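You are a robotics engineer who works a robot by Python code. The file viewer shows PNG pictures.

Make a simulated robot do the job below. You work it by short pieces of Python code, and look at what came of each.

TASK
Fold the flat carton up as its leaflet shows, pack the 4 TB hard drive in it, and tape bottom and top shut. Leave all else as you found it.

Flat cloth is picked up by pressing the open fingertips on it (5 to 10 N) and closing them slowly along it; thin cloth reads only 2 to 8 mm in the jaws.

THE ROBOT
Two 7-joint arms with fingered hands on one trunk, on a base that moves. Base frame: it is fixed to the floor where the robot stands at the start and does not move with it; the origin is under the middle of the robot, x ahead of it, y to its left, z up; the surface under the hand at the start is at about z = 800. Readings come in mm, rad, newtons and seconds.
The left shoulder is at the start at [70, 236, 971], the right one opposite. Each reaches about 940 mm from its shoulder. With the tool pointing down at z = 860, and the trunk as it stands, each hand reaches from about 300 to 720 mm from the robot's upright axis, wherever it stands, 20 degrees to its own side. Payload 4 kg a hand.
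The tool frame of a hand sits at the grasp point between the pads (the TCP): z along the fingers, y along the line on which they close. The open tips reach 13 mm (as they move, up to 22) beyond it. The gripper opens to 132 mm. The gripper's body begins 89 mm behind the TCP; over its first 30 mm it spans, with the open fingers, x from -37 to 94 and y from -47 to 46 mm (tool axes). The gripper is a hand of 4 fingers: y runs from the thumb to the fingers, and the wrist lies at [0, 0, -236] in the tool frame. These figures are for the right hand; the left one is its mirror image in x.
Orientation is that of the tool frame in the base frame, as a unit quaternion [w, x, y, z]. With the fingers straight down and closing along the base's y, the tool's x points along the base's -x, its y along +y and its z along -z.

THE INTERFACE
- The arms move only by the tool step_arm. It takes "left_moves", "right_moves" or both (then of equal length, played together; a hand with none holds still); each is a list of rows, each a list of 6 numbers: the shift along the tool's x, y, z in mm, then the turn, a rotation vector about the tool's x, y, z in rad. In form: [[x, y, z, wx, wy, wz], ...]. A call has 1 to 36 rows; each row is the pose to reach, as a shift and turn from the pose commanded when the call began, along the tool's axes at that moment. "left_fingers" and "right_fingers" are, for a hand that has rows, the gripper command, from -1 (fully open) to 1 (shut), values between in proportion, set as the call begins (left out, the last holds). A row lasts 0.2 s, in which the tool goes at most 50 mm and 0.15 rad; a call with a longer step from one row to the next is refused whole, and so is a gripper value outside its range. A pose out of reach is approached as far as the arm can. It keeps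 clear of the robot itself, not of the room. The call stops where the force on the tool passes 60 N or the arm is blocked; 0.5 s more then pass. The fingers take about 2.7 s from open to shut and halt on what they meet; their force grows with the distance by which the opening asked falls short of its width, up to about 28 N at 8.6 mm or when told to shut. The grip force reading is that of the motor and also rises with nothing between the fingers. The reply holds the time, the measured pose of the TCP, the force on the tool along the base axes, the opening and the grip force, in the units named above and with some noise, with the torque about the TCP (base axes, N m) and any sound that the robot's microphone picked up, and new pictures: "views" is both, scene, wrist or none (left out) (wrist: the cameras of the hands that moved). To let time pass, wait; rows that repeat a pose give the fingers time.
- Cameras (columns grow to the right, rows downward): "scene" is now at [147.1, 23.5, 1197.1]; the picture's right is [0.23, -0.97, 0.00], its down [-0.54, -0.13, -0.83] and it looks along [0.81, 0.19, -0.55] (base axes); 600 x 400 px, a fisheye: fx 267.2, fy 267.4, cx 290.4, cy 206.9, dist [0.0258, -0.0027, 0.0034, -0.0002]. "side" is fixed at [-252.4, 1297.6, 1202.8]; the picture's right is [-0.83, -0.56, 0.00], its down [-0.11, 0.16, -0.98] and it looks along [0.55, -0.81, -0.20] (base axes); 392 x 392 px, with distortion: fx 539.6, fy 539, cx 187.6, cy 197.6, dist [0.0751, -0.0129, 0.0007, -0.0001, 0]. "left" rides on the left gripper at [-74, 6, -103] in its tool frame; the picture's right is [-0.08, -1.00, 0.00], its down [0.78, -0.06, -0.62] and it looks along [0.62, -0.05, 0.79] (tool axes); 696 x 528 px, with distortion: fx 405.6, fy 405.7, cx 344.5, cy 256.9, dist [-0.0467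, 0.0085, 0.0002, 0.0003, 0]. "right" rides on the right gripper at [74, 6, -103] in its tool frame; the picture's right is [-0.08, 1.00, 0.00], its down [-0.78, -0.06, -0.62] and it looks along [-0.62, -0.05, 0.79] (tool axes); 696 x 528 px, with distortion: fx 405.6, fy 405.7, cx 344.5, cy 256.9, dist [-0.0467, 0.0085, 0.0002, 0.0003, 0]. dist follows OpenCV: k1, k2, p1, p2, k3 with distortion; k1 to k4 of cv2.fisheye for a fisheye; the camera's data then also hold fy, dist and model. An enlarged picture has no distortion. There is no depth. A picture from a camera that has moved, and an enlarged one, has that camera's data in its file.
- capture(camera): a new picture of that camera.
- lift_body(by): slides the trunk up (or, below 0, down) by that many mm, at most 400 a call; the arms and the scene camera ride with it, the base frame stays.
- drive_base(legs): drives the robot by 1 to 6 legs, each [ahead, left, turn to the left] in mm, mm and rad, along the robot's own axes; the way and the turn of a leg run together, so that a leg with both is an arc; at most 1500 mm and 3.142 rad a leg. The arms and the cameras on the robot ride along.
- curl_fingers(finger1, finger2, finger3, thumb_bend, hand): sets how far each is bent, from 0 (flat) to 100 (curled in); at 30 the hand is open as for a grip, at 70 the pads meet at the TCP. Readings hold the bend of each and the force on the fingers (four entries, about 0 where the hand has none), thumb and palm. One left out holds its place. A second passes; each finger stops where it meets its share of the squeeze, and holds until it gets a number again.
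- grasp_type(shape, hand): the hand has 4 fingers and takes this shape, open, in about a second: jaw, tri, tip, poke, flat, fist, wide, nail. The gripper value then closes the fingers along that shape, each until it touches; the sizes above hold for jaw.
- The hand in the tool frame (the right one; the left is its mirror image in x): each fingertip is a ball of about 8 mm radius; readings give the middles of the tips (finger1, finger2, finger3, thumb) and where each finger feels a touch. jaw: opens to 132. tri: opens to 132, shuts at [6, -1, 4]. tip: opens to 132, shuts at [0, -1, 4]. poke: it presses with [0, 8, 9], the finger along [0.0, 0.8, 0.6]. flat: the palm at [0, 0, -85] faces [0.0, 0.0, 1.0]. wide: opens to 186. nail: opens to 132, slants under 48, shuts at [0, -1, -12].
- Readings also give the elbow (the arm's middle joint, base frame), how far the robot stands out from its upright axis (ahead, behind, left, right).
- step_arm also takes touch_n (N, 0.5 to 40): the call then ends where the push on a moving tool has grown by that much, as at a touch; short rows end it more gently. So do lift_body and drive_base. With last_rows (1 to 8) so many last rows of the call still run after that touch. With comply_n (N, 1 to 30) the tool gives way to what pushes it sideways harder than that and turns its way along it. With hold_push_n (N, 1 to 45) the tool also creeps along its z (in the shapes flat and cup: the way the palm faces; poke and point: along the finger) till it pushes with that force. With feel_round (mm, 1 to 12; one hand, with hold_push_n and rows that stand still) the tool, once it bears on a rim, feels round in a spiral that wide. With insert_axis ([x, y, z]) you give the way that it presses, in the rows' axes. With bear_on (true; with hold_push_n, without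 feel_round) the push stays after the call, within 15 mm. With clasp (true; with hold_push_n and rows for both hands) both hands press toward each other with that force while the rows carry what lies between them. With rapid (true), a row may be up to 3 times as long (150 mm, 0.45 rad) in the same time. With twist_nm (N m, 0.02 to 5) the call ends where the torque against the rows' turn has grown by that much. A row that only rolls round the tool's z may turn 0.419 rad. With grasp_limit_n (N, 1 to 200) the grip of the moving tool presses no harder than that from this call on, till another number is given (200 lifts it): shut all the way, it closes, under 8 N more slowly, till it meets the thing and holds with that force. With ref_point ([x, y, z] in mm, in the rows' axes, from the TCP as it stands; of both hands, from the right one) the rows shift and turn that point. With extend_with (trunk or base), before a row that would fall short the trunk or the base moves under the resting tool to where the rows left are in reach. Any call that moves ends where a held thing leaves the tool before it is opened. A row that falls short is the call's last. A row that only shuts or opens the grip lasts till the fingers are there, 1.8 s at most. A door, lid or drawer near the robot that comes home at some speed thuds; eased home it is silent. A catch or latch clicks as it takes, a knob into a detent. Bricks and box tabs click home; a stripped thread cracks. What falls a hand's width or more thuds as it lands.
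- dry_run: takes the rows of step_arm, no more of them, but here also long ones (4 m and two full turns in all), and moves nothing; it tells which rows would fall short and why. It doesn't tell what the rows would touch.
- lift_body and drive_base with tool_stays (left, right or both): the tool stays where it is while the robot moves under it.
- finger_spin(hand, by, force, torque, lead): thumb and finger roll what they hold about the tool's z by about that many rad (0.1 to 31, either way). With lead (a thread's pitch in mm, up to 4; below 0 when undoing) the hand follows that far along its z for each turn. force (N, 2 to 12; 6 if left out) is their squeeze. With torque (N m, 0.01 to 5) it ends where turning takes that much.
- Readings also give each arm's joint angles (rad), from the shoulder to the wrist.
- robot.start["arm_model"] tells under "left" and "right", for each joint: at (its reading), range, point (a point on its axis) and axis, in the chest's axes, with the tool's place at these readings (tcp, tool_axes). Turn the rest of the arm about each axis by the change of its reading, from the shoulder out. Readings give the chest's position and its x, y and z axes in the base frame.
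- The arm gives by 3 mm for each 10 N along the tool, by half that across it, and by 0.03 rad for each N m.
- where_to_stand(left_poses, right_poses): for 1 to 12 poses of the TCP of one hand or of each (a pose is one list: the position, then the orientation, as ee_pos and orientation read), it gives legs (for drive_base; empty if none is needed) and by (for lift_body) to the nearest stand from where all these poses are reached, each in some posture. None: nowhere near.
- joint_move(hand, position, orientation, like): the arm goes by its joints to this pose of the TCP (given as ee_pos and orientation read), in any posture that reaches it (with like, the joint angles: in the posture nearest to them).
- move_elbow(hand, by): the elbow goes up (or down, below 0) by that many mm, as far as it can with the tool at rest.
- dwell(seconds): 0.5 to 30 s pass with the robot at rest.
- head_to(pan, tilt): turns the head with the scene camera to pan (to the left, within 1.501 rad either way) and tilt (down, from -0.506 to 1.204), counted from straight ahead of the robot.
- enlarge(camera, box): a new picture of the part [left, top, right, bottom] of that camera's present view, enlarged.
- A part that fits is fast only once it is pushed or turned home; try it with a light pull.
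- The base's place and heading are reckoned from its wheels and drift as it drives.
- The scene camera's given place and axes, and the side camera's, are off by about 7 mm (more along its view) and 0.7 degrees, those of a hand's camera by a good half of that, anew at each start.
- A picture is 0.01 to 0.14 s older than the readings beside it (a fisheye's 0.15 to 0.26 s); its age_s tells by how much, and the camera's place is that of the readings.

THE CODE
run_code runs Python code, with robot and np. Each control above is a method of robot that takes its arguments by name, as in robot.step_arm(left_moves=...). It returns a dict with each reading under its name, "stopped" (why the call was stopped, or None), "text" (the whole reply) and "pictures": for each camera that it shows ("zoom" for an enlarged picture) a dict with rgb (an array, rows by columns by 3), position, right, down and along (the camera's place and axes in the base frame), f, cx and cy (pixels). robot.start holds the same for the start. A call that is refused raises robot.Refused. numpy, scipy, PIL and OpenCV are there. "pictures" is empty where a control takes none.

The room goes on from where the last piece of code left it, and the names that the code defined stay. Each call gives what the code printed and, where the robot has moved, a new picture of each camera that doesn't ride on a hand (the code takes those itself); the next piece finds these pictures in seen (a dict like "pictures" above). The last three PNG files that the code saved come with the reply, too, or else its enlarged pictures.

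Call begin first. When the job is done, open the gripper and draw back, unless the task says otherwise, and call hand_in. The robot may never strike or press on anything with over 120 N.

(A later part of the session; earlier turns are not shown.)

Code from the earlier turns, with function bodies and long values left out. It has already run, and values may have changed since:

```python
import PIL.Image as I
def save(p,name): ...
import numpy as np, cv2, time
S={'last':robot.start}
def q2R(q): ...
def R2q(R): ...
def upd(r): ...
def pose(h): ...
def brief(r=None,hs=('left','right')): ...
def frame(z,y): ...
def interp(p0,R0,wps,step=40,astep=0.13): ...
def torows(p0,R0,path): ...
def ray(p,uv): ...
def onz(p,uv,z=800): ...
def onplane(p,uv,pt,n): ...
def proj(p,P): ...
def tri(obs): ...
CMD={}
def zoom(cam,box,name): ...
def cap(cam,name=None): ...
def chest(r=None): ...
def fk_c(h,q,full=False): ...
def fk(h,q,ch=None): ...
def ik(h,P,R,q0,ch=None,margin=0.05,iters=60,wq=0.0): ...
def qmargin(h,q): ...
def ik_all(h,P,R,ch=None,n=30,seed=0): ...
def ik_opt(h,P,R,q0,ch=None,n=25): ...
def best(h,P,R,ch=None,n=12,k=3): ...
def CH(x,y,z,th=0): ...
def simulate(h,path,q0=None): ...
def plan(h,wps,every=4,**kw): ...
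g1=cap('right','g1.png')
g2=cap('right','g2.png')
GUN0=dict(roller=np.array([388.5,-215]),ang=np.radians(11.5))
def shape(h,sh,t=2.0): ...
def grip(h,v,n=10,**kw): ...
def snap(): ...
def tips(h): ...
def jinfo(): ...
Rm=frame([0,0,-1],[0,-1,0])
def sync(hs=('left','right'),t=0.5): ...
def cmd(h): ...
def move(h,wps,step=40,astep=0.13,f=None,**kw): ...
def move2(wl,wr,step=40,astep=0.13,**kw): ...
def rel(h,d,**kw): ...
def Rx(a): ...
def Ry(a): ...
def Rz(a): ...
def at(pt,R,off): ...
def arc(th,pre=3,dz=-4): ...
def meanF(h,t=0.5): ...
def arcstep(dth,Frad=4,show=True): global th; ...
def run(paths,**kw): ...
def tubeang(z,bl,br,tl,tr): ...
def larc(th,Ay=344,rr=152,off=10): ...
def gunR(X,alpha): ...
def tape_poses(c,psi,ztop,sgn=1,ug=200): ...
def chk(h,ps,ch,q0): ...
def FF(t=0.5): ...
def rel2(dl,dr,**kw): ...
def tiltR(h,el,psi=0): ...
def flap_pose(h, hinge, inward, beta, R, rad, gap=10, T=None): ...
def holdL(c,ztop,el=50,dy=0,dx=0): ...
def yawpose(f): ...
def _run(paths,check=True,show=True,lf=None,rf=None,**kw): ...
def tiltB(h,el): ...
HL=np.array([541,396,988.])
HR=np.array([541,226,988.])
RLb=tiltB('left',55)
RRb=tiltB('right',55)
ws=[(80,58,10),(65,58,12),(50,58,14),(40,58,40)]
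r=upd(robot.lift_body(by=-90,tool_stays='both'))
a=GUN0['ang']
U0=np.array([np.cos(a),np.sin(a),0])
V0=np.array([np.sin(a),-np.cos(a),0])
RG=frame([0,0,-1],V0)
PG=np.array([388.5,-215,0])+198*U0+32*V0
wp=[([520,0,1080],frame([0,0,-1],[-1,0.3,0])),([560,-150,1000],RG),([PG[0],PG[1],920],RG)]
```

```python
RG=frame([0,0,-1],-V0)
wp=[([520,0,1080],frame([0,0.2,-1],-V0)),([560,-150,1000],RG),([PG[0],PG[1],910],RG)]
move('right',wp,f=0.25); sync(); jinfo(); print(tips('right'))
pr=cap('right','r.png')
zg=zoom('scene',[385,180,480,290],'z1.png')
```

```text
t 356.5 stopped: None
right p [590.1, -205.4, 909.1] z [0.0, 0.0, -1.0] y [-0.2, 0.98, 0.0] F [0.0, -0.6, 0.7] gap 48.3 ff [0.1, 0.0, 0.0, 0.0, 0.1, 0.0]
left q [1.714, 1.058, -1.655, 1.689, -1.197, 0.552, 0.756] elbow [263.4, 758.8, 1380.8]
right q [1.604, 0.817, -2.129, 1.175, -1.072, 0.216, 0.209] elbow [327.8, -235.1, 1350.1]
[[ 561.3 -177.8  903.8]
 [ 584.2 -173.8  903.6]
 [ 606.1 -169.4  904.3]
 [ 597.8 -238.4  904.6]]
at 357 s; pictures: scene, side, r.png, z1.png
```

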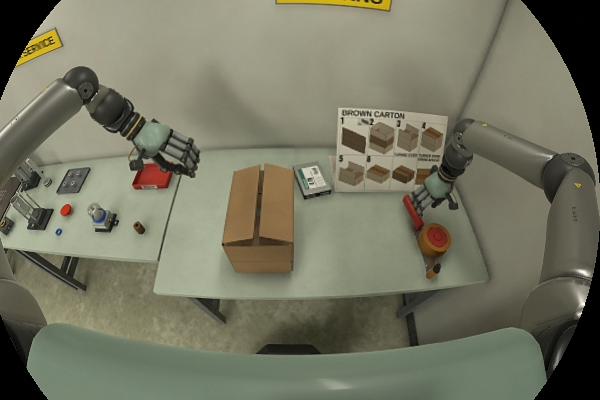

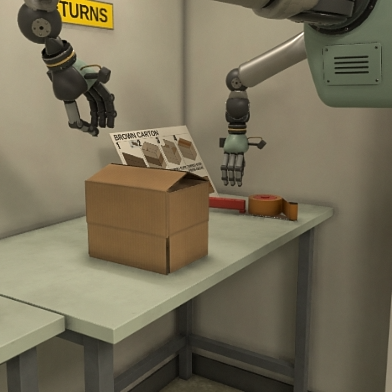

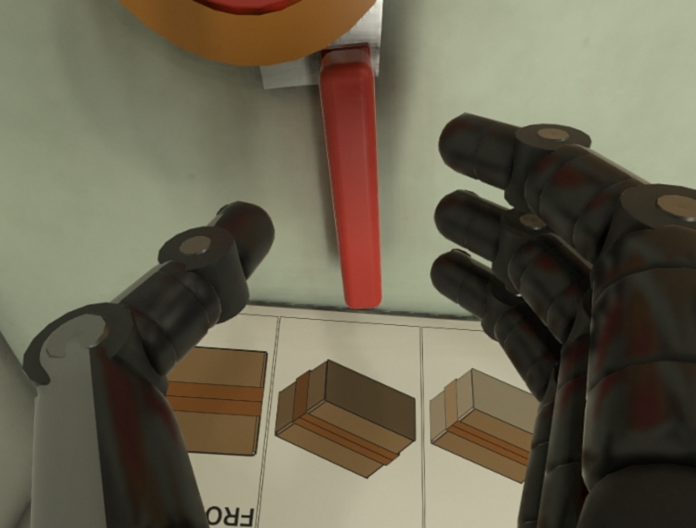

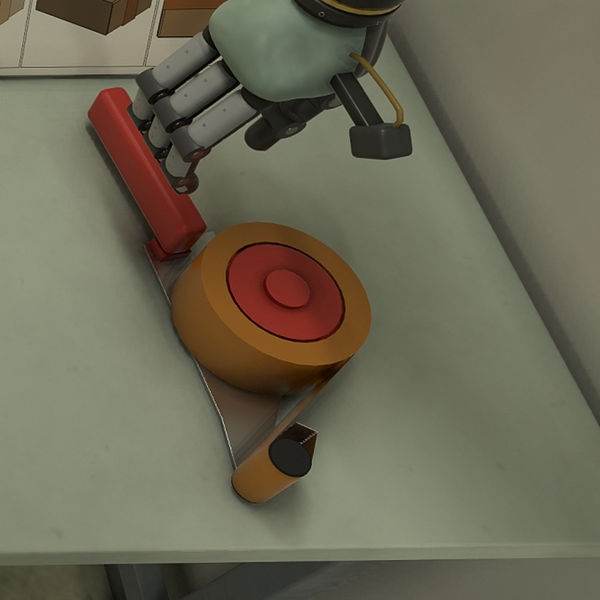

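```python
for zt in (842,846,850):
    Hh=onz(pr,[(319,68),(375,66),(344,303),(382,303),(347,62),(363,308)],zt); print(zt,Hh.tolist(),np.linalg.norm(Hh[4]-Hh[5]))
print('plate',onz(pr,[(262,88),(379,74)],801))
print('scene roller, hub',onz(zg,[(291,457)],856),onz(zg,[(287,288)],862))
GUNPIC=zg
p,R=pose('right'); print((onz(pr,[(347,62),(363,308)],846)-p)@R)
```

```text
842 [[556.3240232061376, -219.37451155008276, 842.0], [552.882198846959, -197.5067714113183, 842.0], [683.9204823929452, -193.79759324434468, 842.0], [681.2053750791948, -171.53496812541852, 842.0], [552.7741350523248, -208.65808325877018, 842.0], [686.6887175178583, -182.0422015162975, 842.0]] 136.53395386440496
846 [[555.3760928387426, -219.25580952551942, 846.0], [552.0147789908897, -197.8995954718723, 846.0], [679.9878395299523, -194.27718170646529, 846.0], [677.3362434983949, -172.53531974821576, 846.0], [551.9092430043172, -208.79005791938374, 846.0], [682.6913206168558, -182.7967699018812, 846.0]] 133.34017716582244
850 [[554.4281624713475, -219.1371075009561, 850.0], [551.1473591348205, -198.29241953242624, 850.0], [676.0551966669595, -194.75677016858586, 850.0], [673.467111917595, -173.535671371013, 850.0], [551.0443509563096, -208.9220325799973, 850.0], [678.6939237158533, -183.55133828746486, 850.0]] 130.1464004672399
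plate [[ 578.9 -248.4  801. ]
 [ 565.2 -190.9  801. ]]
scene roller, hub [[ 392.7 -204.1  856. ]] [[ 504.7 -238.1  862. ]]
[[ 38.5   4.2  62.7]
 [-94.9   3.6  63.3]]
at 357 s; pictures: none, as the robot has not moved
```

```python
Pg=CMD['right'][0]+RG@np.array([2,2,0]); Pg[2]=834; print(Pg)
move('right',[([Pg[0],Pg[1],870],RG)],step=15,show=False)
move('right',[(Pg,RG)],step=4,touch_n=3)
r=grip('right',1,12,grasp_limit_n=200); brief(r,('right',)); print(r['right_grip_force'],r['right_fingertips'],r['right_wrist_torque'])
print([l for l in r['text'].split('\n') if 'touch' in l])
PICK=(CMD['right'][0].copy(),CMD['right'][1].copy())
pr0=cap('right','r.png')
```

```text
[ 587.8 -203.8  834. ]
t 361.0 stopped: None
right p [586.0, -208.3, 835.5] z [-0.0, 0.0, -1.0] y [-0.2, 0.98, 0.0] F [0.3, 0.2, -0.9] gap 48.3 ff [0.1, 0.0, 0.1, 0.0, 0.0, 0.1]
t 365.0 stopped: None
right p [584.0, -206.7, 835.2] z [-0.0, 0.0, -1.0] y [-0.2, 0.98, 0.0] F [0.3, -0.8, 0.0] gap 16.9 ff [9.6, 8.9, 8.8, 0.1, 27.2, 0.1]
27.7 [[22.7, 14.9, 5.1], [0.0, 15.8, 4.6], [-23.2, 15.9, 4.5], [0.0, -17.9, 2.4]] [0.07, 0.03, -0.02]
['right_touch: [[22.8, 9.7, 5.0], [0.3, 10.0, 5.0], [-22.6, 10.2, 4.2], [0.3, -12.1, 2.8]]']
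at 365 s; pictures: scene, side, r.png
```

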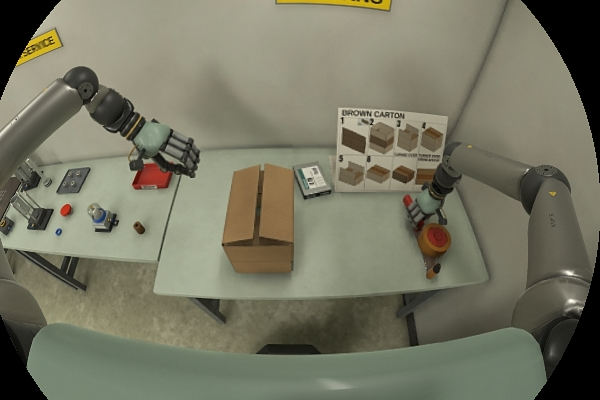

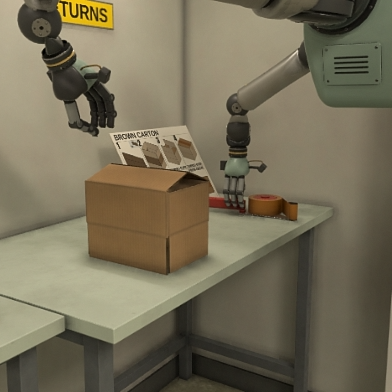

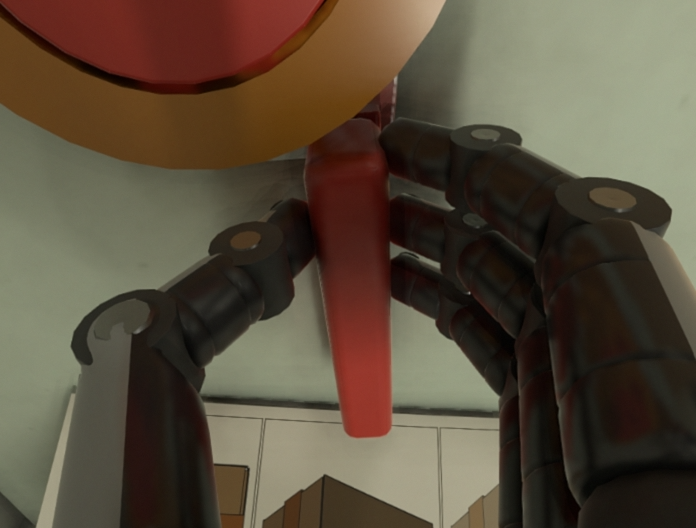

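```python
sync(('right',)); PICK=(CMD['right'][0].copy(),CMD['right'][1].copy()); print(PICK[0])
def wr(h,n=4):
    F=[];T=[]
    for i in range(n):
        r=upd(robot.dwell(seconds=0.5)); F.append(r.get(h+'_mean force',r[h+'_force'])); T.append(r[h+'_wrist_torque'])
    return np.mean(F,0),np.mean(T,0)
print(wr('right'))
rel('right',[0,0,15],step=2)
F,T=wr('right'); print(F,np.round(T,3).tolist())
pr=cap('right','r.png'); zoom('side',[190,150,310,240],'z1.png');
print([l for l in S['last']['text'].split('\n') if 'touch' in l])
```

```text
[ 584.  -206.7  835.2]
(array([ 0.6,  0.2, -0.1]), array([ 0.1,  0. , -0. ]))
t 370.0 stopped: None
right p [587.6, -205.3, 850.8] z [-0.0, -0.0, -1.0] y [-0.2, 0.98, -0.0] F [-0.8, -0.2, -3.9] gap 16.8 ff [8.3, 8.6, 10.4, 0.1, 27.3, 0.0]
[ 0.1 -0.  -3.9] [0.135, -0.22, 0.003]
['right_touch: [[22.7, 10.5, 6.1], [0.1, 10.6, 5.2], [-23.1, 9.5, 4.7], [0.1, -11.9, 2.8]]']
at 372 s; pictures: scene, side, r.png, z1.png
```

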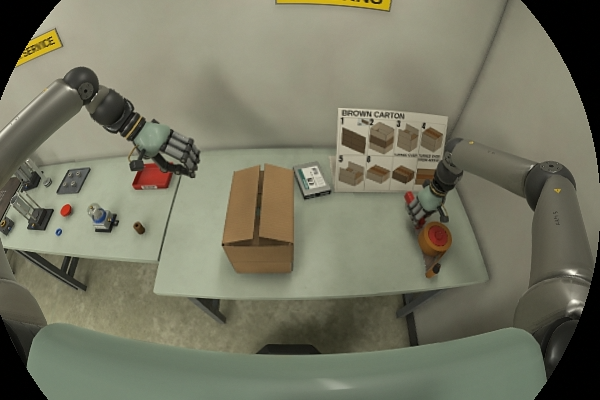

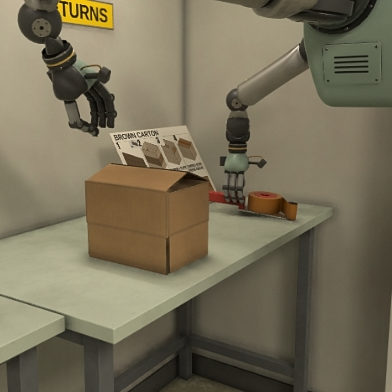

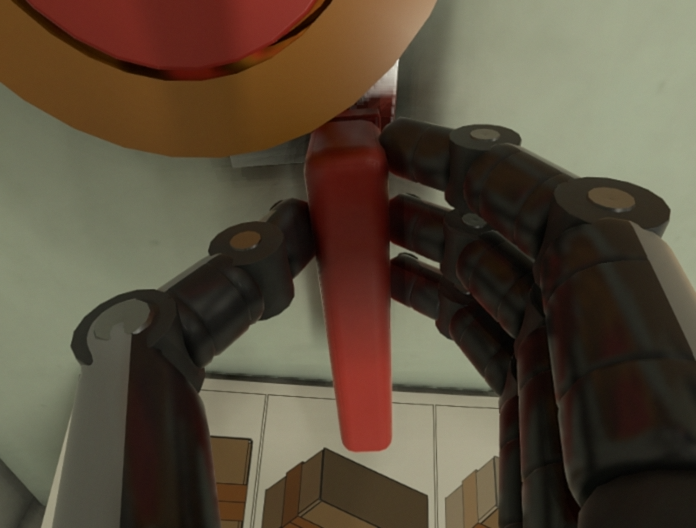

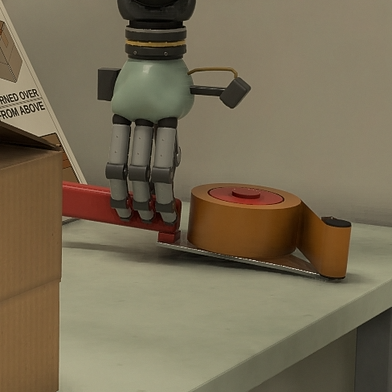

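```python
rel('right',[0,0,15],step=2)
F,T=wr('right'); print(F,np.round(T,3).tolist(),S['last']['right_fingertips'])
pr=cap('right','r.png'); zoom('side',[190,150,310,240],'z1.png');
```

```text
t 373.7 stopped: None
right p [587.4, -206.7, 864.6] z [0.0, -0.0, -1.0] y [-0.2, 0.98, -0.0] F [0.0, -0.1, -4.0] gap 16.7 ff [8.6, 8.8, 10.0, 0.0, 27.5, 0.0]
[ 0.   0.  -4.1] [0.14, -0.27, 0.002] [[22.9, 15.1, 5.8], [0.0, 14.9, 5.1], [-23.2, 14.9, 5.5], [0.0, -17.9, 2.4]]
at 376 s; pictures: scene, side, r.png, z1.png
```

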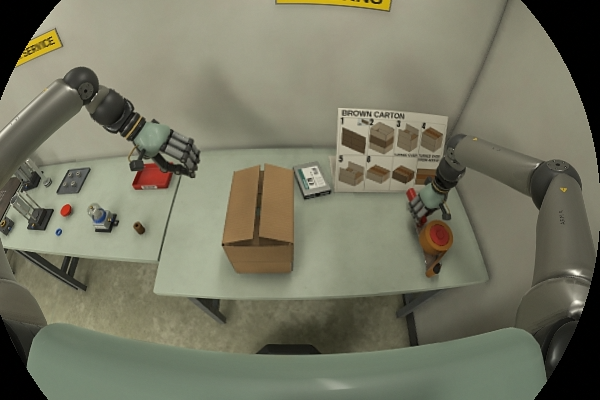

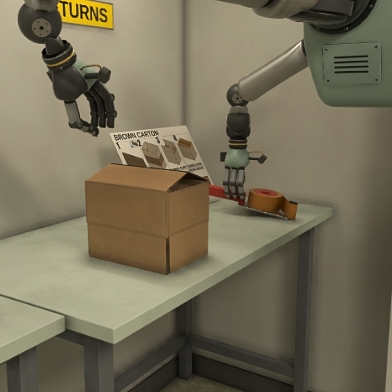

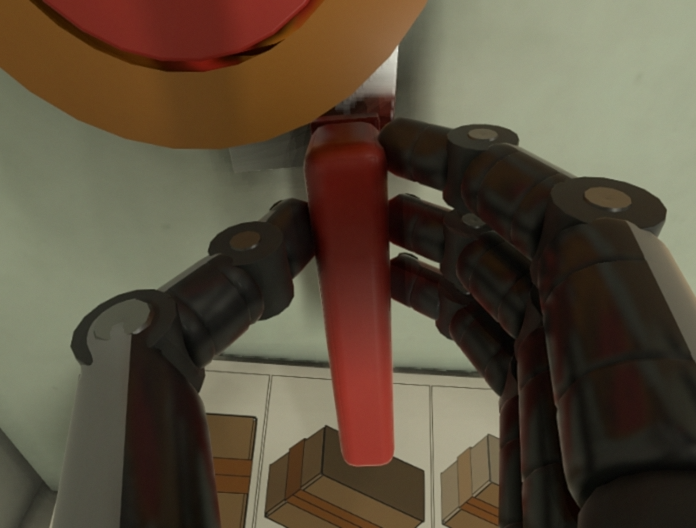

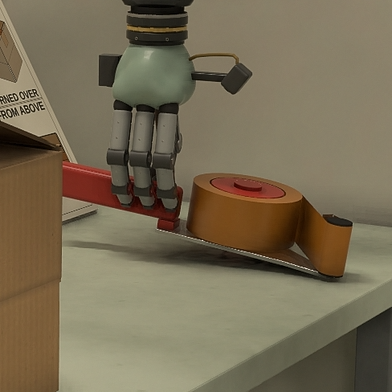

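```python
Kt=np.array([210,0,35.]); K=PICK[0]+PICK[1]@Kt; print(K)
def pivot(a,lift=0,shift=(0,0,0)):
    R=PICK[1]@Ry(-a); return (K+np.array(shift,float)+[0,0,lift]-R@Kt,R)
print(pivot(9)[0],pivot(45)[0],pivot(45)[1][:,2])
XG=np.array([-1.,0,0])
def RGun(alpha,X=None):
    u,v,w=gunR(XG if X is None else X,alpha); return frame(w,-v)
wp=[pivot(a) for a in (9,18,27,36,45)]
wp2=[pivot(45,30),pivot(60,60,(30,60,0)),([520,0,1130],frame([0.75,0.66,0],[-0.66,0.75,0])),([520,90,1150],RGun(90))]
plan('right',wp+wp2,every=3)
```

```text
[ 378.2 -248.3  800.1]
[ 576.1 -208.4  867.6] [ 499.5 -224.4  973.4] [ 0.7  0.1 -0.7]
[1.51, 0.87, -2.12, 1.23, -0.91, 0.14, 0.23] 0.0 [ 316.7 -248.1 1325.8]
[1.56, 1.16, -2.09, 1.58, -0.73, -0.07, 0.21] 0.0 [ 237.  -307.7 1339.3]
[1.58, 1.45, -2.09, 1.85, -0.53, -0.2, 0.07] 0.0 [ 143.3 -341.5 1341.6]
[1.55, 1.71, -2.13, 2.02, -0.23, -0.2, -0.14] 0.0 [  51.9 -347.9 1340.2]
[1.58, 1.87, -2.11, 2.23, -0.13, -0.25, -0.22] 0.0 [  -3.  -340.1 1339.6]
[1.59, 1.83, -2.28, 2.28, 0.21, -0.09, -0.39] 0.0 [   6.7 -341.8 1334.4]
[1.6, 1.57, -2.45, 2.2, 0.58, 0.13, -0.45] 0.0 [  94.1 -347.5 1332.8]
[1.64, 1.39, -2.44, 2.04, 0.6, 0.42, -0.36] 0.0 [ 156.4 -338.4 1337.7]
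[1.65, 1.2, -2.38, 1.83, 0.58, 0.76, -0.21] 0.0 [ 219.5 -316.6 1344.3]
[1.59, 1.05, -2.3, 1.67, 0.63, 0.98, -0.09] 0.0 [ 266.2 -290.3 1339.8]
every row is in reach
right fingertips at the last pose, as now bent (base frame): [[505.0, 96.0, 1129.0], [505.0, 95.0, 1152.0], [505.0, 95.0, 1175.0], [538.0, 93.0, 1151.0]]
at 376 s; pictures: scene, side
```

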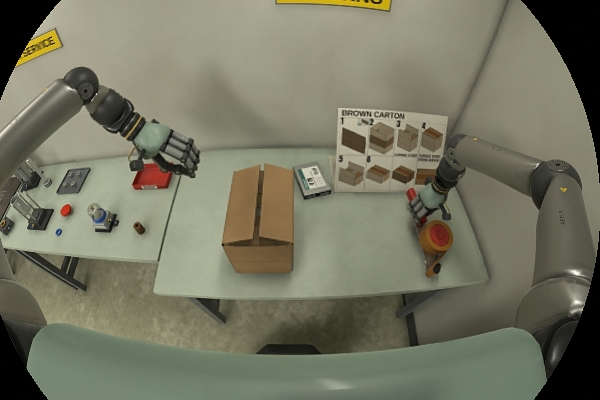

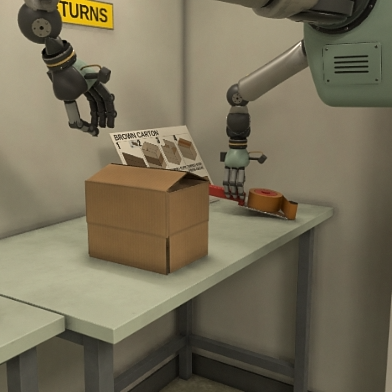

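```python
for a in (9,20,32,45):
    move('right',[pivot(a)],step=6,astep=0.04,show=False); F,T=wr('right',2); print(a,F,np.round(T,2).tolist(),S['last']['right_finger forces'])
pr=cap('right','r.png'); zoom('side',[200,110,330,240],'z1.png');
```

```text
9 [-0.4  0.1 -1.8] [0.14, 0.18, -0.04] [12.5, 8.9, 7.3, 0.1, 28.7, 0.0]
20 [-0.5 -0.4 -2.3] [0.12, 0.18, 0.02] [12.5, 8.9, 7.3, 0.0, 28.8, 0.0]
Traceback (most recent call last):
  File "code72", line 3, in <module>
    move('right',[pivot(a)],step=6,astep=0.04,show=False); F,T=wr('right',2); print(a,F,np.round(T,2).tolist(),S['last']['right_finger forces'])
    ~~~~^^^^^^^^^^^^^^^^^^^^^^^^^^^^^^^^^^^^^^^^^^^^^^^^^
  File "code23", line 33, in move
    return run({h:path},**kw)
  File "code32", line 8, in run
    raise RuntimeError('stopped: '+r['stopped'])
RuntimeError: stopped: stopped in row 8 (right hand): the arm was blocked (forearm on something outside); the commanded pose is now the measured one
at 384 s; hardest press of base, trunk or arm so far: 63 N; pictures: scene, side
```

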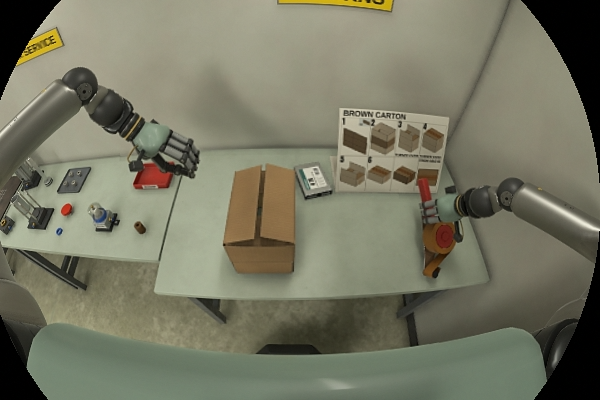

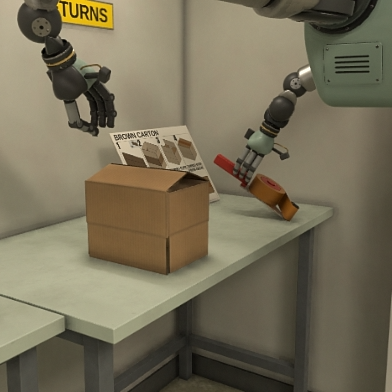

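```python
print(S['last']['text'])
r=upd(robot.head_to(pan=-1.2,tilt=0.5)); pa=r['pictures']['scene']; save(pa,'a.png')
r=upd(robot.head_to(pan=-1.0,tilt=1.0)); pb=r['pictures']['scene']; save(pb,'b.png')
```

```text
time: 384.2
left_ee_pos: [541.2, 471.9, 1125.3]
left_orientation: [0.301, 0.954, 0.001, -0.001]
left_force: [0.3, -0.6, -0.6]
left_wrist_torque: [0.0, 0.02, 0.01]
left_finger_gap: 10.1
left_grip_force: 0.1
left_shape: jaw
left_bend: [67.0, 67.0, 67.0, 67.0]
left_finger forces: [0.0, 0.1, 0.0, 0.0, 0.0, 0.0]
left_fingertips: [[-23.0, 13.1, 6.0], [0.0, 13.2, 5.6], [22.6, 13.1, 5.3], [0.2, -15.4, 2.5]]
left_joint angles: [1.712, 1.058, -1.655, 1.689, -1.196, 0.552, 0.754]
left_elbow: [265.5, 759.1, 1381.5]
right_ee_pos: [559.8, -196.2, 933.1]
right_orientation: [0.247, -0.111, 0.962, 0.028]
right_force: [-0.2, 0.3, -2.2]
right_wrist_torque: [0.11, 0.08, 0.02]
right_finger_gap: 17.0
right_grip_force: 28.3
right_shape: jaw
right_bend: [66.0, 66.0, 66.0, 64.0]
right_finger forces: [11.6, 9.0, 8.1, 0.0, 28.5, 0.0]
right_fingertips: [[23.1, 15.0, 5.0], [0.0, 14.9, 5.1], [-22.8, 16.1, 4.9], [0.0, -17.9, 2.4]]
right_touch: [[22.8, 9.5, 5.0], [-0.1, 10.8, 5.6], [-23.2, 10.0, 4.8], [0.0, -12.8, 2.8]]
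right_joint angles: [1.555, 1.34, -2.044, 1.787, -0.592, -0.19, 0.124]
right_elbow: [178.6, -330.2, 1341.8]
right joints allow a turn about the tool's z of: [2.967, -3.142]
the right forearm leant on something, up to 63 N
trunk travel left (down, up): [-836.0, 104.0]
robot x, y, heading: [2.9, 236.0, 0.003]
stands out: [598.0, 288.0, 594.0, 639.0]
chest position: [4.4, 235.9, 1355.2]
chest axes: [[1.0, 0.0046, -0.0028], [-0.0046, 1.0, 0.0004], [0.0028, -0.0003, 1.0]]
head pan, tilt: [0.0, 0.951]
hardest press of base, trunk or arm so far: 63 N
stops so far: 1
stopped in row 8 (right hand): the arm was blocked (forearm on something outside); the commanded pose is now the measured one
at 387 s; hardest press of base, trunk or arm so far: 63 N; pictures: scene, side, a.png, b.png
```

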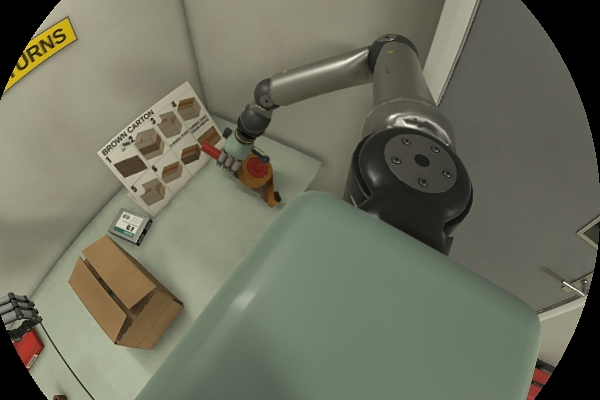

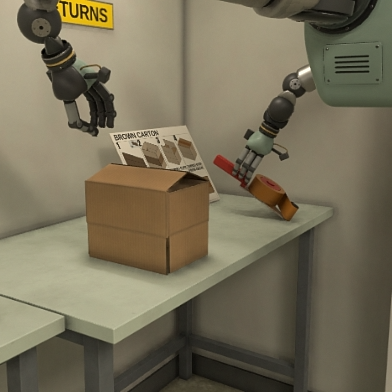

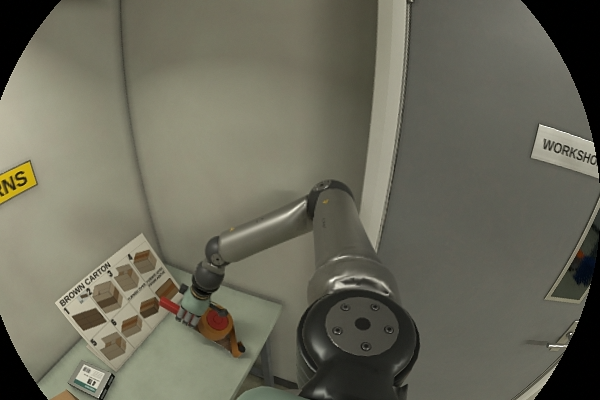

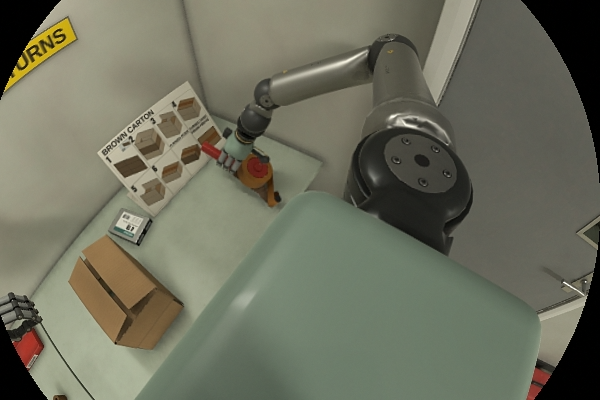

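```python
print('frame foot',onz(g2,[(465,187),(478,188),(470,145),(428,148),(458,135),(520,163),(595,157)],0))
print(tri([(g2,(465,187)),(g1,(547,182))]) )
print(pa['position'],ray(pa,[(378,20),(366,200),(405,20),(383,235)]))
for yy in (-400,-450,-500): print(yy,onplane(pa,[(378,20),(366,200),(405,20),(383,235)],[0,yy,0],[0,1,0]).tolist())
zz=zoom('scene',[330,0,490,160],'z1.png')
upd(robot.head_to(pan=-1.2,tilt=0.3)); zz2=zoom('scene',[230,120,430,320],'z2.png')
```

```text
frame foot [[ 119.1 -370.8    0. ]
 [  85.7 -366.1    0. ]
 [  99.  -479.2    0. ]
 [ 207.9 -478.5    0. ]
 [ 128.2 -507.3    0. ]
 [ -26.9 -424.2    0. ]
 [-222.2 -428.1    0. ]]
(array([ 298. , -277.5,  688.5]), [12.4, 12.4])
[  91.7  144.  1591.1] [[ 0.1 -1.   0.2]
 [ 0.1 -0.9 -0.4]
 [-0.  -1.   0.2]
 [-0.  -0.8 -0.5]]
-400 [[131.05362350143398, -400.0, 1703.5532966586732], [123.76346209965136, -400.0, 1326.5320567283893], [80.47172539094665, -400.0, 1707.8937944391944], [70.45960672166187, -400.0, 1244.464244783319]]
-450 [[134.67068448502164, -450.0, 1713.889077601566], [126.71047148381051, -450.0, 1302.2151501776898], [79.4397148570263, -450.0, 1718.628518192797], [68.50736469240285, -450.0, 1212.6043408111977]]
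-500 [[138.28774546860933, -500.0, 1724.2248585444586], [129.65748086796964, -500.0, 1277.8982436269903], [78.40770432310596, -500.0, 1729.3632419463993], [66.55512266314383, -500.0, 1180.7444368390761]]
at 389 s; hardest press of base, trunk or arm so far: 63 N; pictures: scene, side, z1.png, z2.png
```

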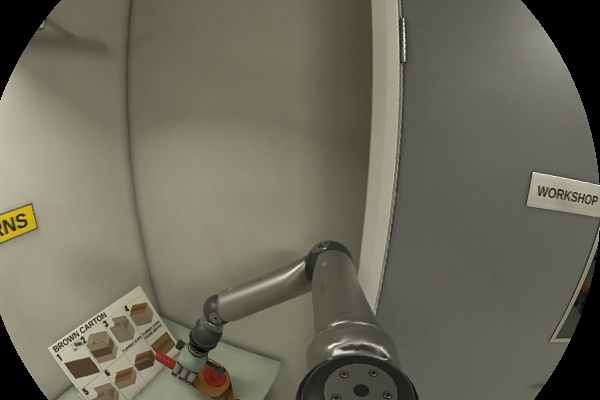

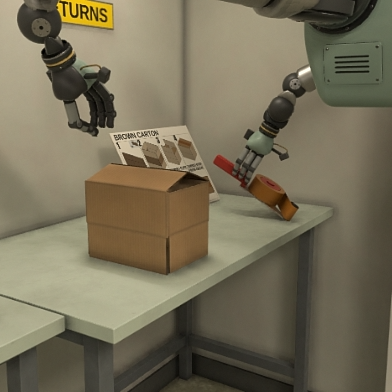

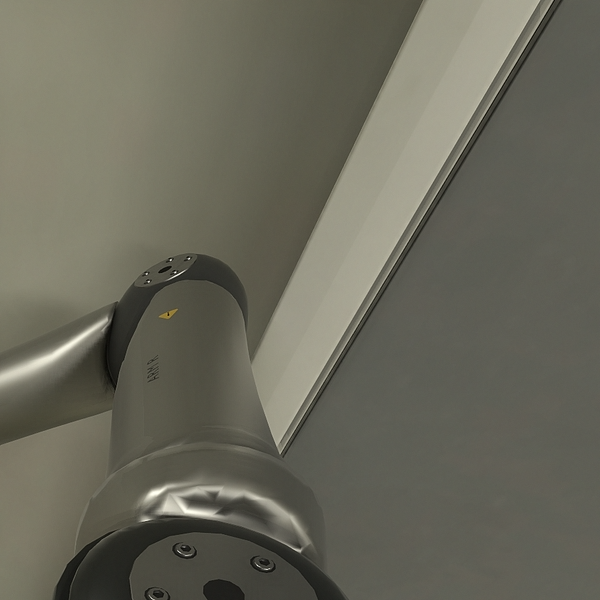

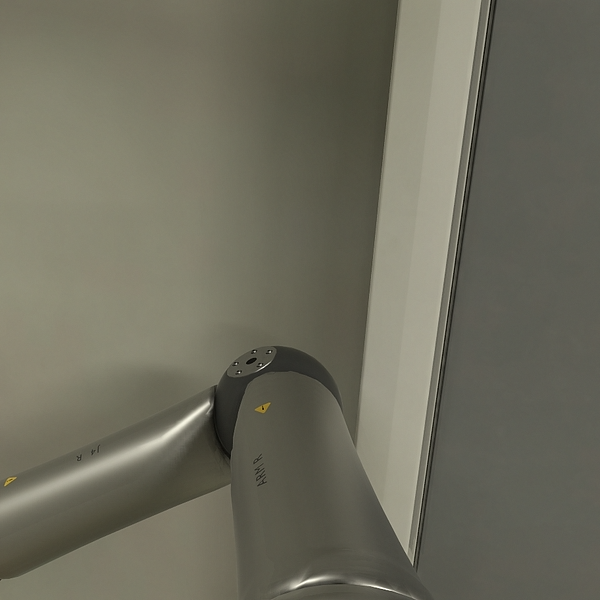

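```python
upd(robot.head_to(pan=0,tilt=0.95)); sync()
def elclear(el):
    dx=max(el[0]-125,0); dy=max(el[1]+365,0)
    return min(np.hypot(dx,dy),el[1]+490)-75
def move(h,wps,step=40,astep=0.13,f=None,**kw):
    path=interp(*CMD[h],wps,step,astep)
    if h=='right' and kw.get('check',True):
        c=min(elclear(el) for q,e,el in simulate(h,path[::2]+[path[-1]]))
        if c<30: raise RuntimeError('elbow near wall/frame %f'%c)
    if f is not None: kw['lf' if h=='left' else 'rf']=f
    return run({h:path},**kw)
q=np.array(S['last']['right_joint angles']); P,R=fk('right',q)
def selfmotion(h,q,sgn,n=12,ds=0.15):
    P,R=fk(h,q); out=[]; nv0=None
    for i in range(n):
        p,Rr,pts,axs=fk_c(h,q,True); J=np.vstack([np.cross(axs,p-pts).T/300,axs.T]); nv=np.linalg.svd(J)[2][-1]
        if nv0 is None:
            e1=fk_c(h,q+0.01*nv,True)[2][3]; nv=nv*np.sign((e1-pts[3])[2])*sgn
        else: nv=nv*np.sign(nv@nv0)
        nv0=nv; q,e,el=ik(h,P,R,q+ds*nv); out.append((q,e,el))
    return out
for qq,e,el in selfmotion('right',q,-1,14,0.2): print(np.round(qq,2).tolist(),round(e,3),el,round(elclear(el)))
```

```text
[1.43, 1.35, -1.89, 1.78, -0.62, -0.2, 0.1] 0.0 [ 176.6 -332.9 1330.1] -14
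[1.3, 1.36, -1.74, 1.78, -0.65, -0.21, 0.08] 0.0 [ 172.7 -333.3 1322.2] -18
[1.18, 1.36, -1.59, 1.78, -0.68, -0.22, 0.06] 0.0 [ 169.2 -333.5 1314.6] -21
[1.05, 1.36, -1.44, 1.77, -0.71, -0.23, 0.05] 0.0 [ 165.8 -333.5 1306.9] -23
[0.92, 1.35, -1.29, 1.77, -0.73, -0.24, 0.03] 0.0 [ 162.5 -333.1 1298.9] -26
[0.8, 1.34, -1.14, 1.77, -0.76, -0.25, 0.01] 0.0 [ 159.1 -332.5 1290.4] -28
[0.68, 1.33, -0.99, 1.76, -0.8, -0.27, -0.01] 0.0 [ 155.6 -331.4 1280.9] -30
[0.56, 1.31, -0.83, 1.76, -0.83, -0.29, -0.04] 0.0 [ 151.8 -329.6 1270. ] -31
[0.45, 1.28, -0.68, 1.75, -0.88, -0.31, -0.07] 0.0 [ 147.8 -326.9 1257. ] -31
[0.34, 1.23, -0.53, 1.75, -0.93, -0.34, -0.1] 0.0 [ 143.6 -322.7 1241.2] -29
[0.26, 1.17, -0.38, 1.74, -0.99, -0.38, -0.14] 0.0 [ 139.4 -316.2 1222. ] -24
[0.2, 1.1, -0.25, 1.73, -1.06, -0.42, -0.19] 0.0 [ 135.9 -306.4 1199.5] -15
[0.16, 1.01, -0.12, 1.71, -1.15, -0.48, -0.25] 0.0 [ 133.9 -292.9 1174.8] -2
[0.14, 0.91, 0.0, 1.7, -1.24, -0.55, -0.3] 0.0 [ 134.4 -275.6 1149.5] 15
at 391 s; hardest press of base, trunk or arm so far: 63 N; pictures: scene, side
```

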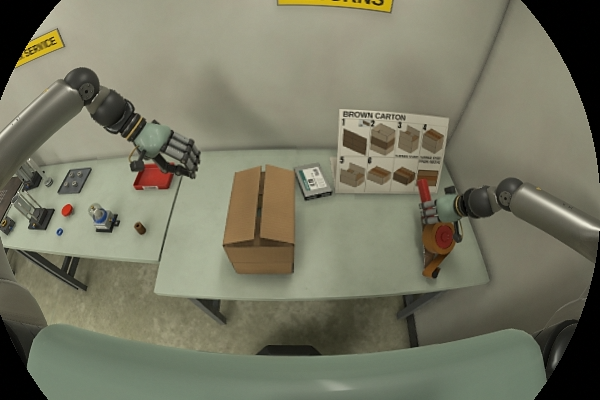

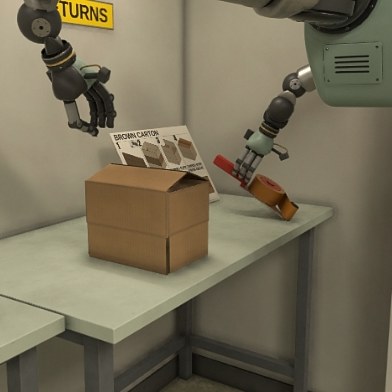

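```python
r=upd(robot.drive_base(legs=[[0,95,0]],tool_stays='both')); print(r['stopped'],r['robot x, y, heading']); sync(); brief(); jinfo()
print(elclear(S['last']['right_elbow']))
pr=cap('right','r.png'); zoom('side',[200,110,330,240],'z1.png');
```

```text
None [1.2, 331.8, 0.006]
t 394.2 stopped: None
left p [542.5, 475.0, 1124.8] z [-0.0, -0.57, -0.82] y [0.0, -0.82, 0.57] F [0.1, -0.2, 0.2] gap 10.1 ff [0.0, 0.0, 0.0, 0.1, 0.1, 0.1]
right p [560.8, -193.8, 931.8] z [0.47, 0.11, -0.88] y [-0.23, 0.97, -0.0] F [0.5, -0.7, -2.2] gap 17.6 ff [10.3, 8.9, 9.5, 0.0, 28.9, 0.1]
left q [1.649, 0.916, -1.576, 1.773, -1.117, 0.436, 0.979] elbow [305.3, 827.3, 1375.8]
right q [1.529, 1.403, -2.011, 1.574, -0.585, 0.016, -0.052] elbow [158.6, -239.1, 1336.3]
55.30644650208217
at 394 s; hardest press of base, trunk or arm so far: 63 N; pictures: scene, side, r.png, z1.png
```

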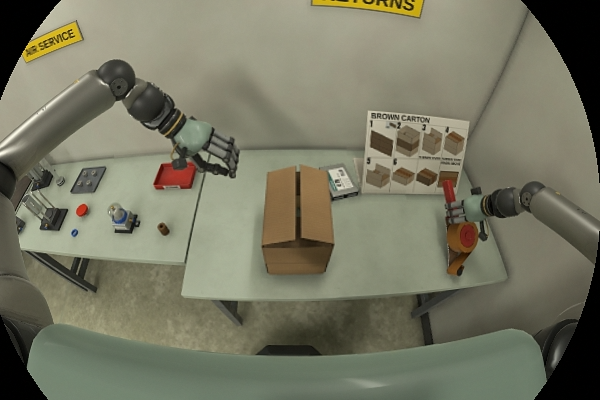

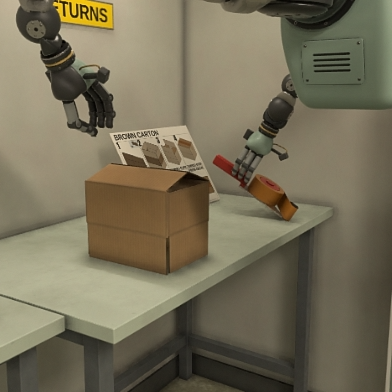

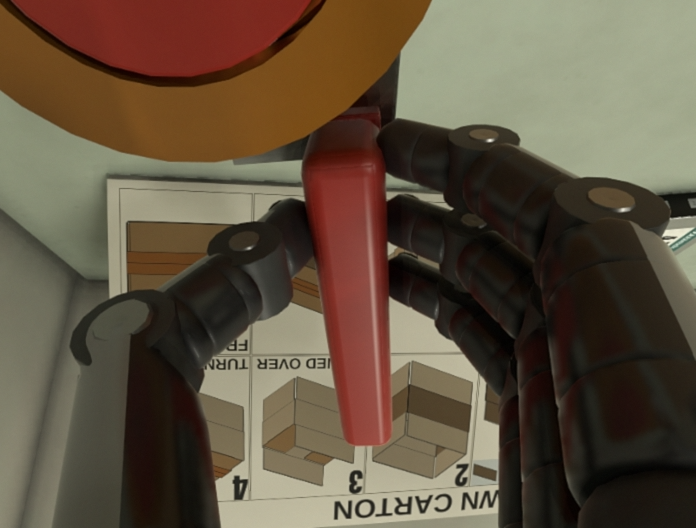

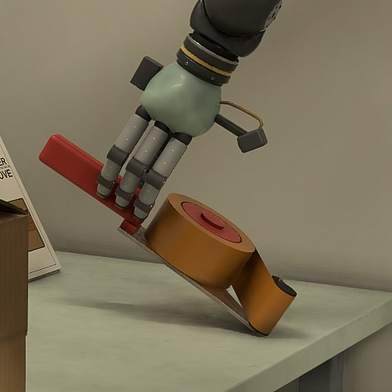

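```python
P1,R1=CMD['right']; K1=P1+R1@Kt; print(K1)
def pivot1(a,lift=0,shift=(0,0,0)):
    R=R1@Ry(-a); return (K1+np.array(shift,float)+[0,0,lift]-R@Kt,R)
move('right',[pivot1(10,-2),pivot1(22,-3)],step=6,astep=0.04)
F,T=wr('right',2); print(F,np.round(T,2).tolist())
move('right',[pivot1(26,10),pivot1(40,30,(20,20,0)),pivot1(58,60,(80,80,0))],step=10,astep=0.05)
F,T=wr('right',2); print(F,np.round(T,2).tolist()); jinfo()
pr=cap('right','r.png')
```

```text
[ 397.7 -232.   800.4]
t 398.0 stopped: None
right p [501.5, -209.0, 982.5] z [0.76, 0.17, -0.63] y [-0.23, 0.97, -0.01] F [-0.1, 0.3, -3.7] gap 17.7 ff [9.2, 9.0, 10.3, 0.1, 28.5, 0.1]
[-0.2  0.2 -4.4] [0.1, -0.1, 0.0]
t 402.5 stopped: None
right p [456.1, -155.8, 1070.9] z [0.97, 0.23, -0.06] y [-0.23, 0.97, -0.0] F [-0.4, -0.1, -4.9] gap 16.5 ff [10.8, 8.8, 8.1, 0.0, 27.5, 0.1]
[ 0.1 -0.3 -4.2] [0.08, 0.06, 0.0]
left q [1.662, 0.915, -1.592, 1.77, -1.11, 0.445, 0.983] elbow [307.1, 824.5, 1375.3]
right q [1.457, 1.822, -2.534, 1.951, 0.902, 0.258, -0.335] elbow [0.1, -244.0, 1337.4]
at 403 s; hardest press of base, trunk or arm so far: 63 N; pictures: scene, side, r.png
```

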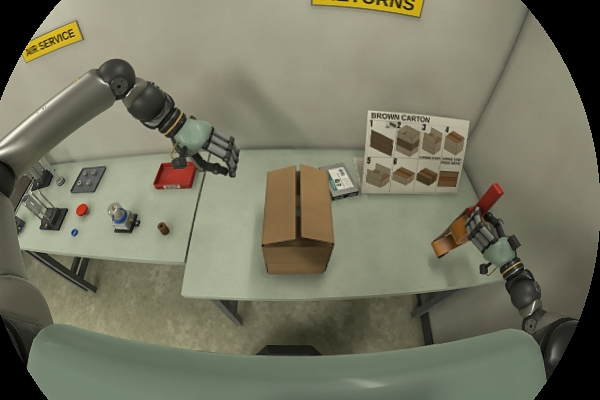

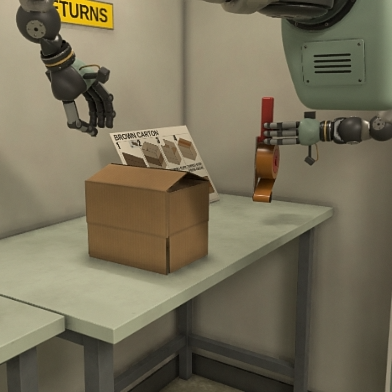

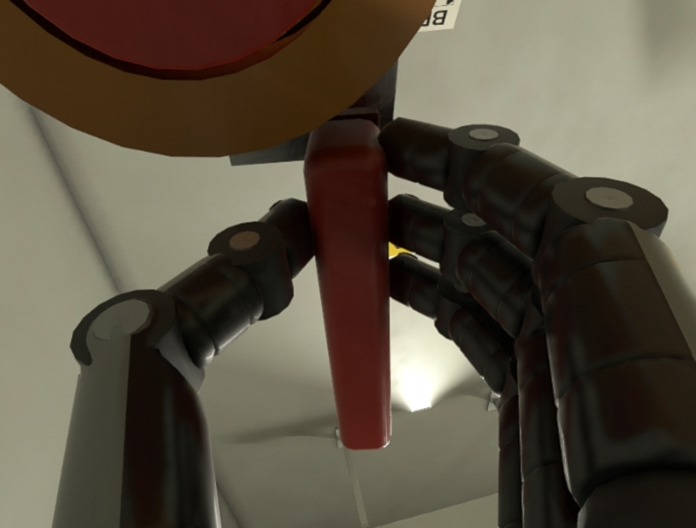

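```python
move('right',[([480,-60,1090],frame([0.75,0.66,0],[-0.66,0.75,0])),([480,70,1090],RGun(90))],step=20,astep=0.08); sync(); jinfo()
def gunbox(p,pts,m=25):
    u=proj(p,pts); lo=u.min(0)-m; hi=u.max(0)+m; c=(lo+hi)/2; s=(hi-lo).max()/2
    return [c[0]-s,c[1]-s,c[0]+s,c[1]+s]
P,R=pose('right'); pts=P+np.array([[210,0,0],[-100,0,0],[90,-80,0]])@R.T
za=zoom('scene',gunbox(cap('scene'),pts,12),'z1.png')
RLv=frame([0,-0.97,-0.25],[0,-0.25,0.97])
```

```text
t 407.6 stopped: None
right p [478.7, 69.4, 1088.8] z [-0.0, 1.0, -0.01] y [-1.0, -0.0, 0.0] F [-0.1, -1.3, -4.1] gap 16.5 ff [10.7, 8.9, 7.9, 0.0, 27.4, 0.0]
left q [1.658, 0.916, -1.58, 1.775, -1.119, 0.442, 0.984] elbow [303.9, 829.0, 1374.7]
right q [1.307, 1.243, -2.087, 1.513, 0.599, 1.286, -0.182] elbow [204.8, -221.0, 1300.8]
at 408 s; hardest press of base, trunk or arm so far: 63 N; pictures: scene, side, z1.png
```

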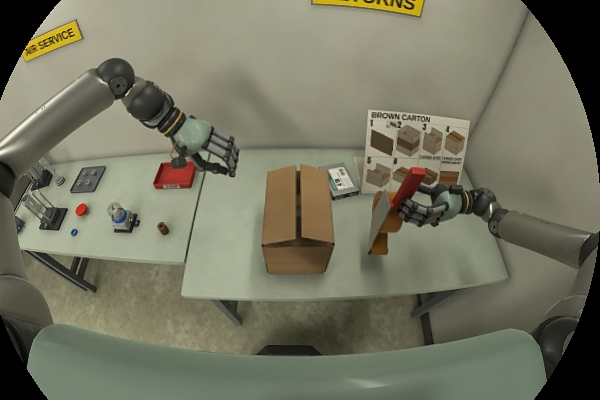

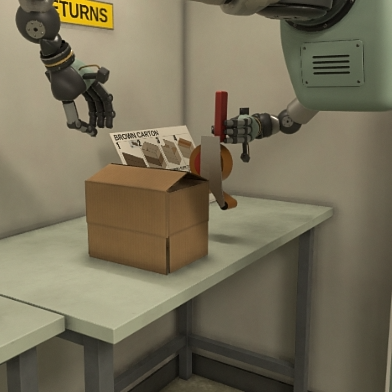

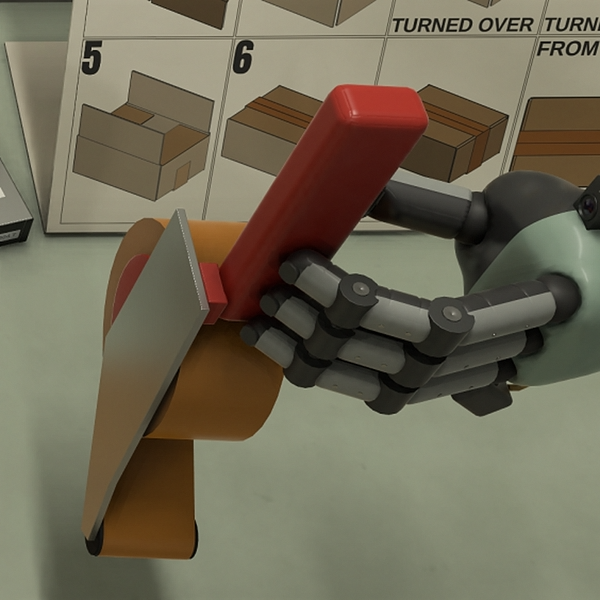

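```python
# gun frame: origin at the roller's middle; axes u (to the handle), v (to the roll), w=u x v (to the plate)
def gun_in_tool(droop=4.0,inpl=1.0,roll=0.0,ug=196):
    G0=np.column_stack([[-1,0,0],[0,-1,0],[0,0,1.]])
    Rg=Rz(inpl)@Ry(-droop)@Rx(roll)@G0
    return np.array([0,-1,4.])-Rg@np.array([ug,32,0]),Rg
GT=gun_in_tool(); print(GT)
def circ(c,r,w,n=36): return [[c[0]+r*np.cos(t),c[1]+r*np.sin(t),w] for t in np.linspace(0,2*np.pi,n)]
def gun_lines():
    L=[circ((0,0),13,27),circ((0,0),13,-27),circ((106.6,60.4),55,24),circ((106.6,60.4),55,-24)]
    for w in (17,-17): L.append([[162,21,w],[297,21,w],[297,43,w],[162,43,w],[162,21,w]])
    L.append([[15,-3,30],[48,5.5,30],[92,10,30],[180,17,30],[180,74,30]]); L.append([[12.4,27,26],[12.4,27,-26]])
    return [np.array(l,float) for l in L]
def gunpose(hp=None):
    P,R=hp or pose('right'); return P+R@GT[0],R@GT[1]
def overlay(p,name,lines,col=(0,255,255)):
    im=np.ascontiguousarray(np.array(p['rgb']).astype('uint8'))
    for l in lines: cv2.polylines(im,[np.round(proj(p,l)*8).astype(np.int32)],False,col,1,cv2.LINE_AA,3)
    I.fromarray(im).save(name)
def gunw():
    o,Rg=gunpose(); return [o+l@Rg.T for l in gun_lines()]
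zb=zoom('side',gunbox(cap('side'),pts,8),'z2.png')
overlay(za,'z1.png',gunw()); overlay(zb,'z2.png',gunw()); pr=cap('right'); overlay(pr,'r.png',gunw())
```

```text
(array([194.9,  34.4,  17.7]), array([[-1. ,  0. , -0.1],
       [-0. , -1. , -0. ],
       [-0.1,  0. ,  1. ]]))
code79:18: RuntimeWarning: invalid value encountered in cast
  for l in lines: cv2.polylines(im,[np.round(proj(p,l)*8).astype(np.int32)],False,col,1,cv2.LINE_AA,3)
at 408 s; hardest press of base, trunk or arm so far: 63 N; pictures: z1.png, z2.png, r.png
```

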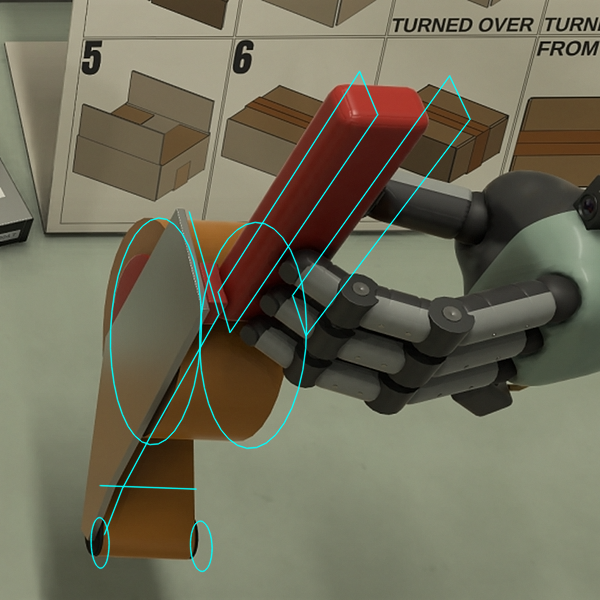

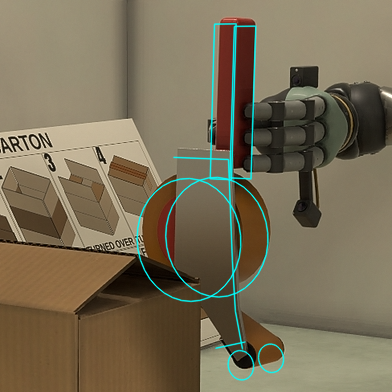

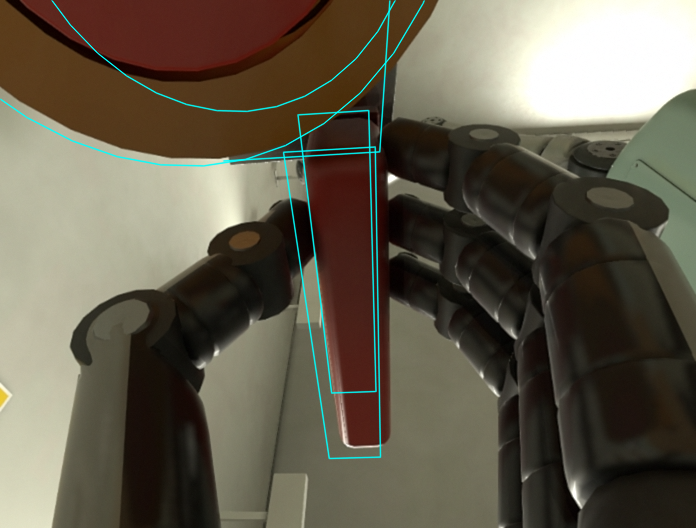

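```python
GT=gun_in_tool(droop=2.8)
z=zoom('scene',[235,145,365,290],'z0.png')
move('left',[([500,330,1090],frame([0,-0.3,-1],[0,-1,0])),([488,311,1055],Rm)],f=0.45); sync()
pl=cap('left','l.png'); jinfo(); print(tips('left'))
```

```text
t 410.7 stopped: None
left p [489.4, 313.1, 1054.8] z [0.01, 0.0, -1.0] y [0.0, -1.0, 0.0] F [-0.5, -0.4, 0.7] gap 35.8 ff [0.1, 0.0, 0.1, 0.0, 0.0, 0.1]
left q [1.873, 0.108, -1.913, 1.681, -1.23, 0.255, 1.564] elbow [405.7, 578.8, 1450.9]
right q [1.297, 1.239, -2.08, 1.51, 0.593, 1.286, -0.19] elbow [202.5, -221.2, 1304.1]
[[ 467.3  287.3 1049.9]
 [ 489.5  287.2 1049.4]
 [ 512.7  287.6 1049.8]
 [ 489.1  339.5 1051.3]]
at 411 s; hardest press of base, trunk or arm so far: 63 N; pictures: scene, side, z0.png, l.png
```

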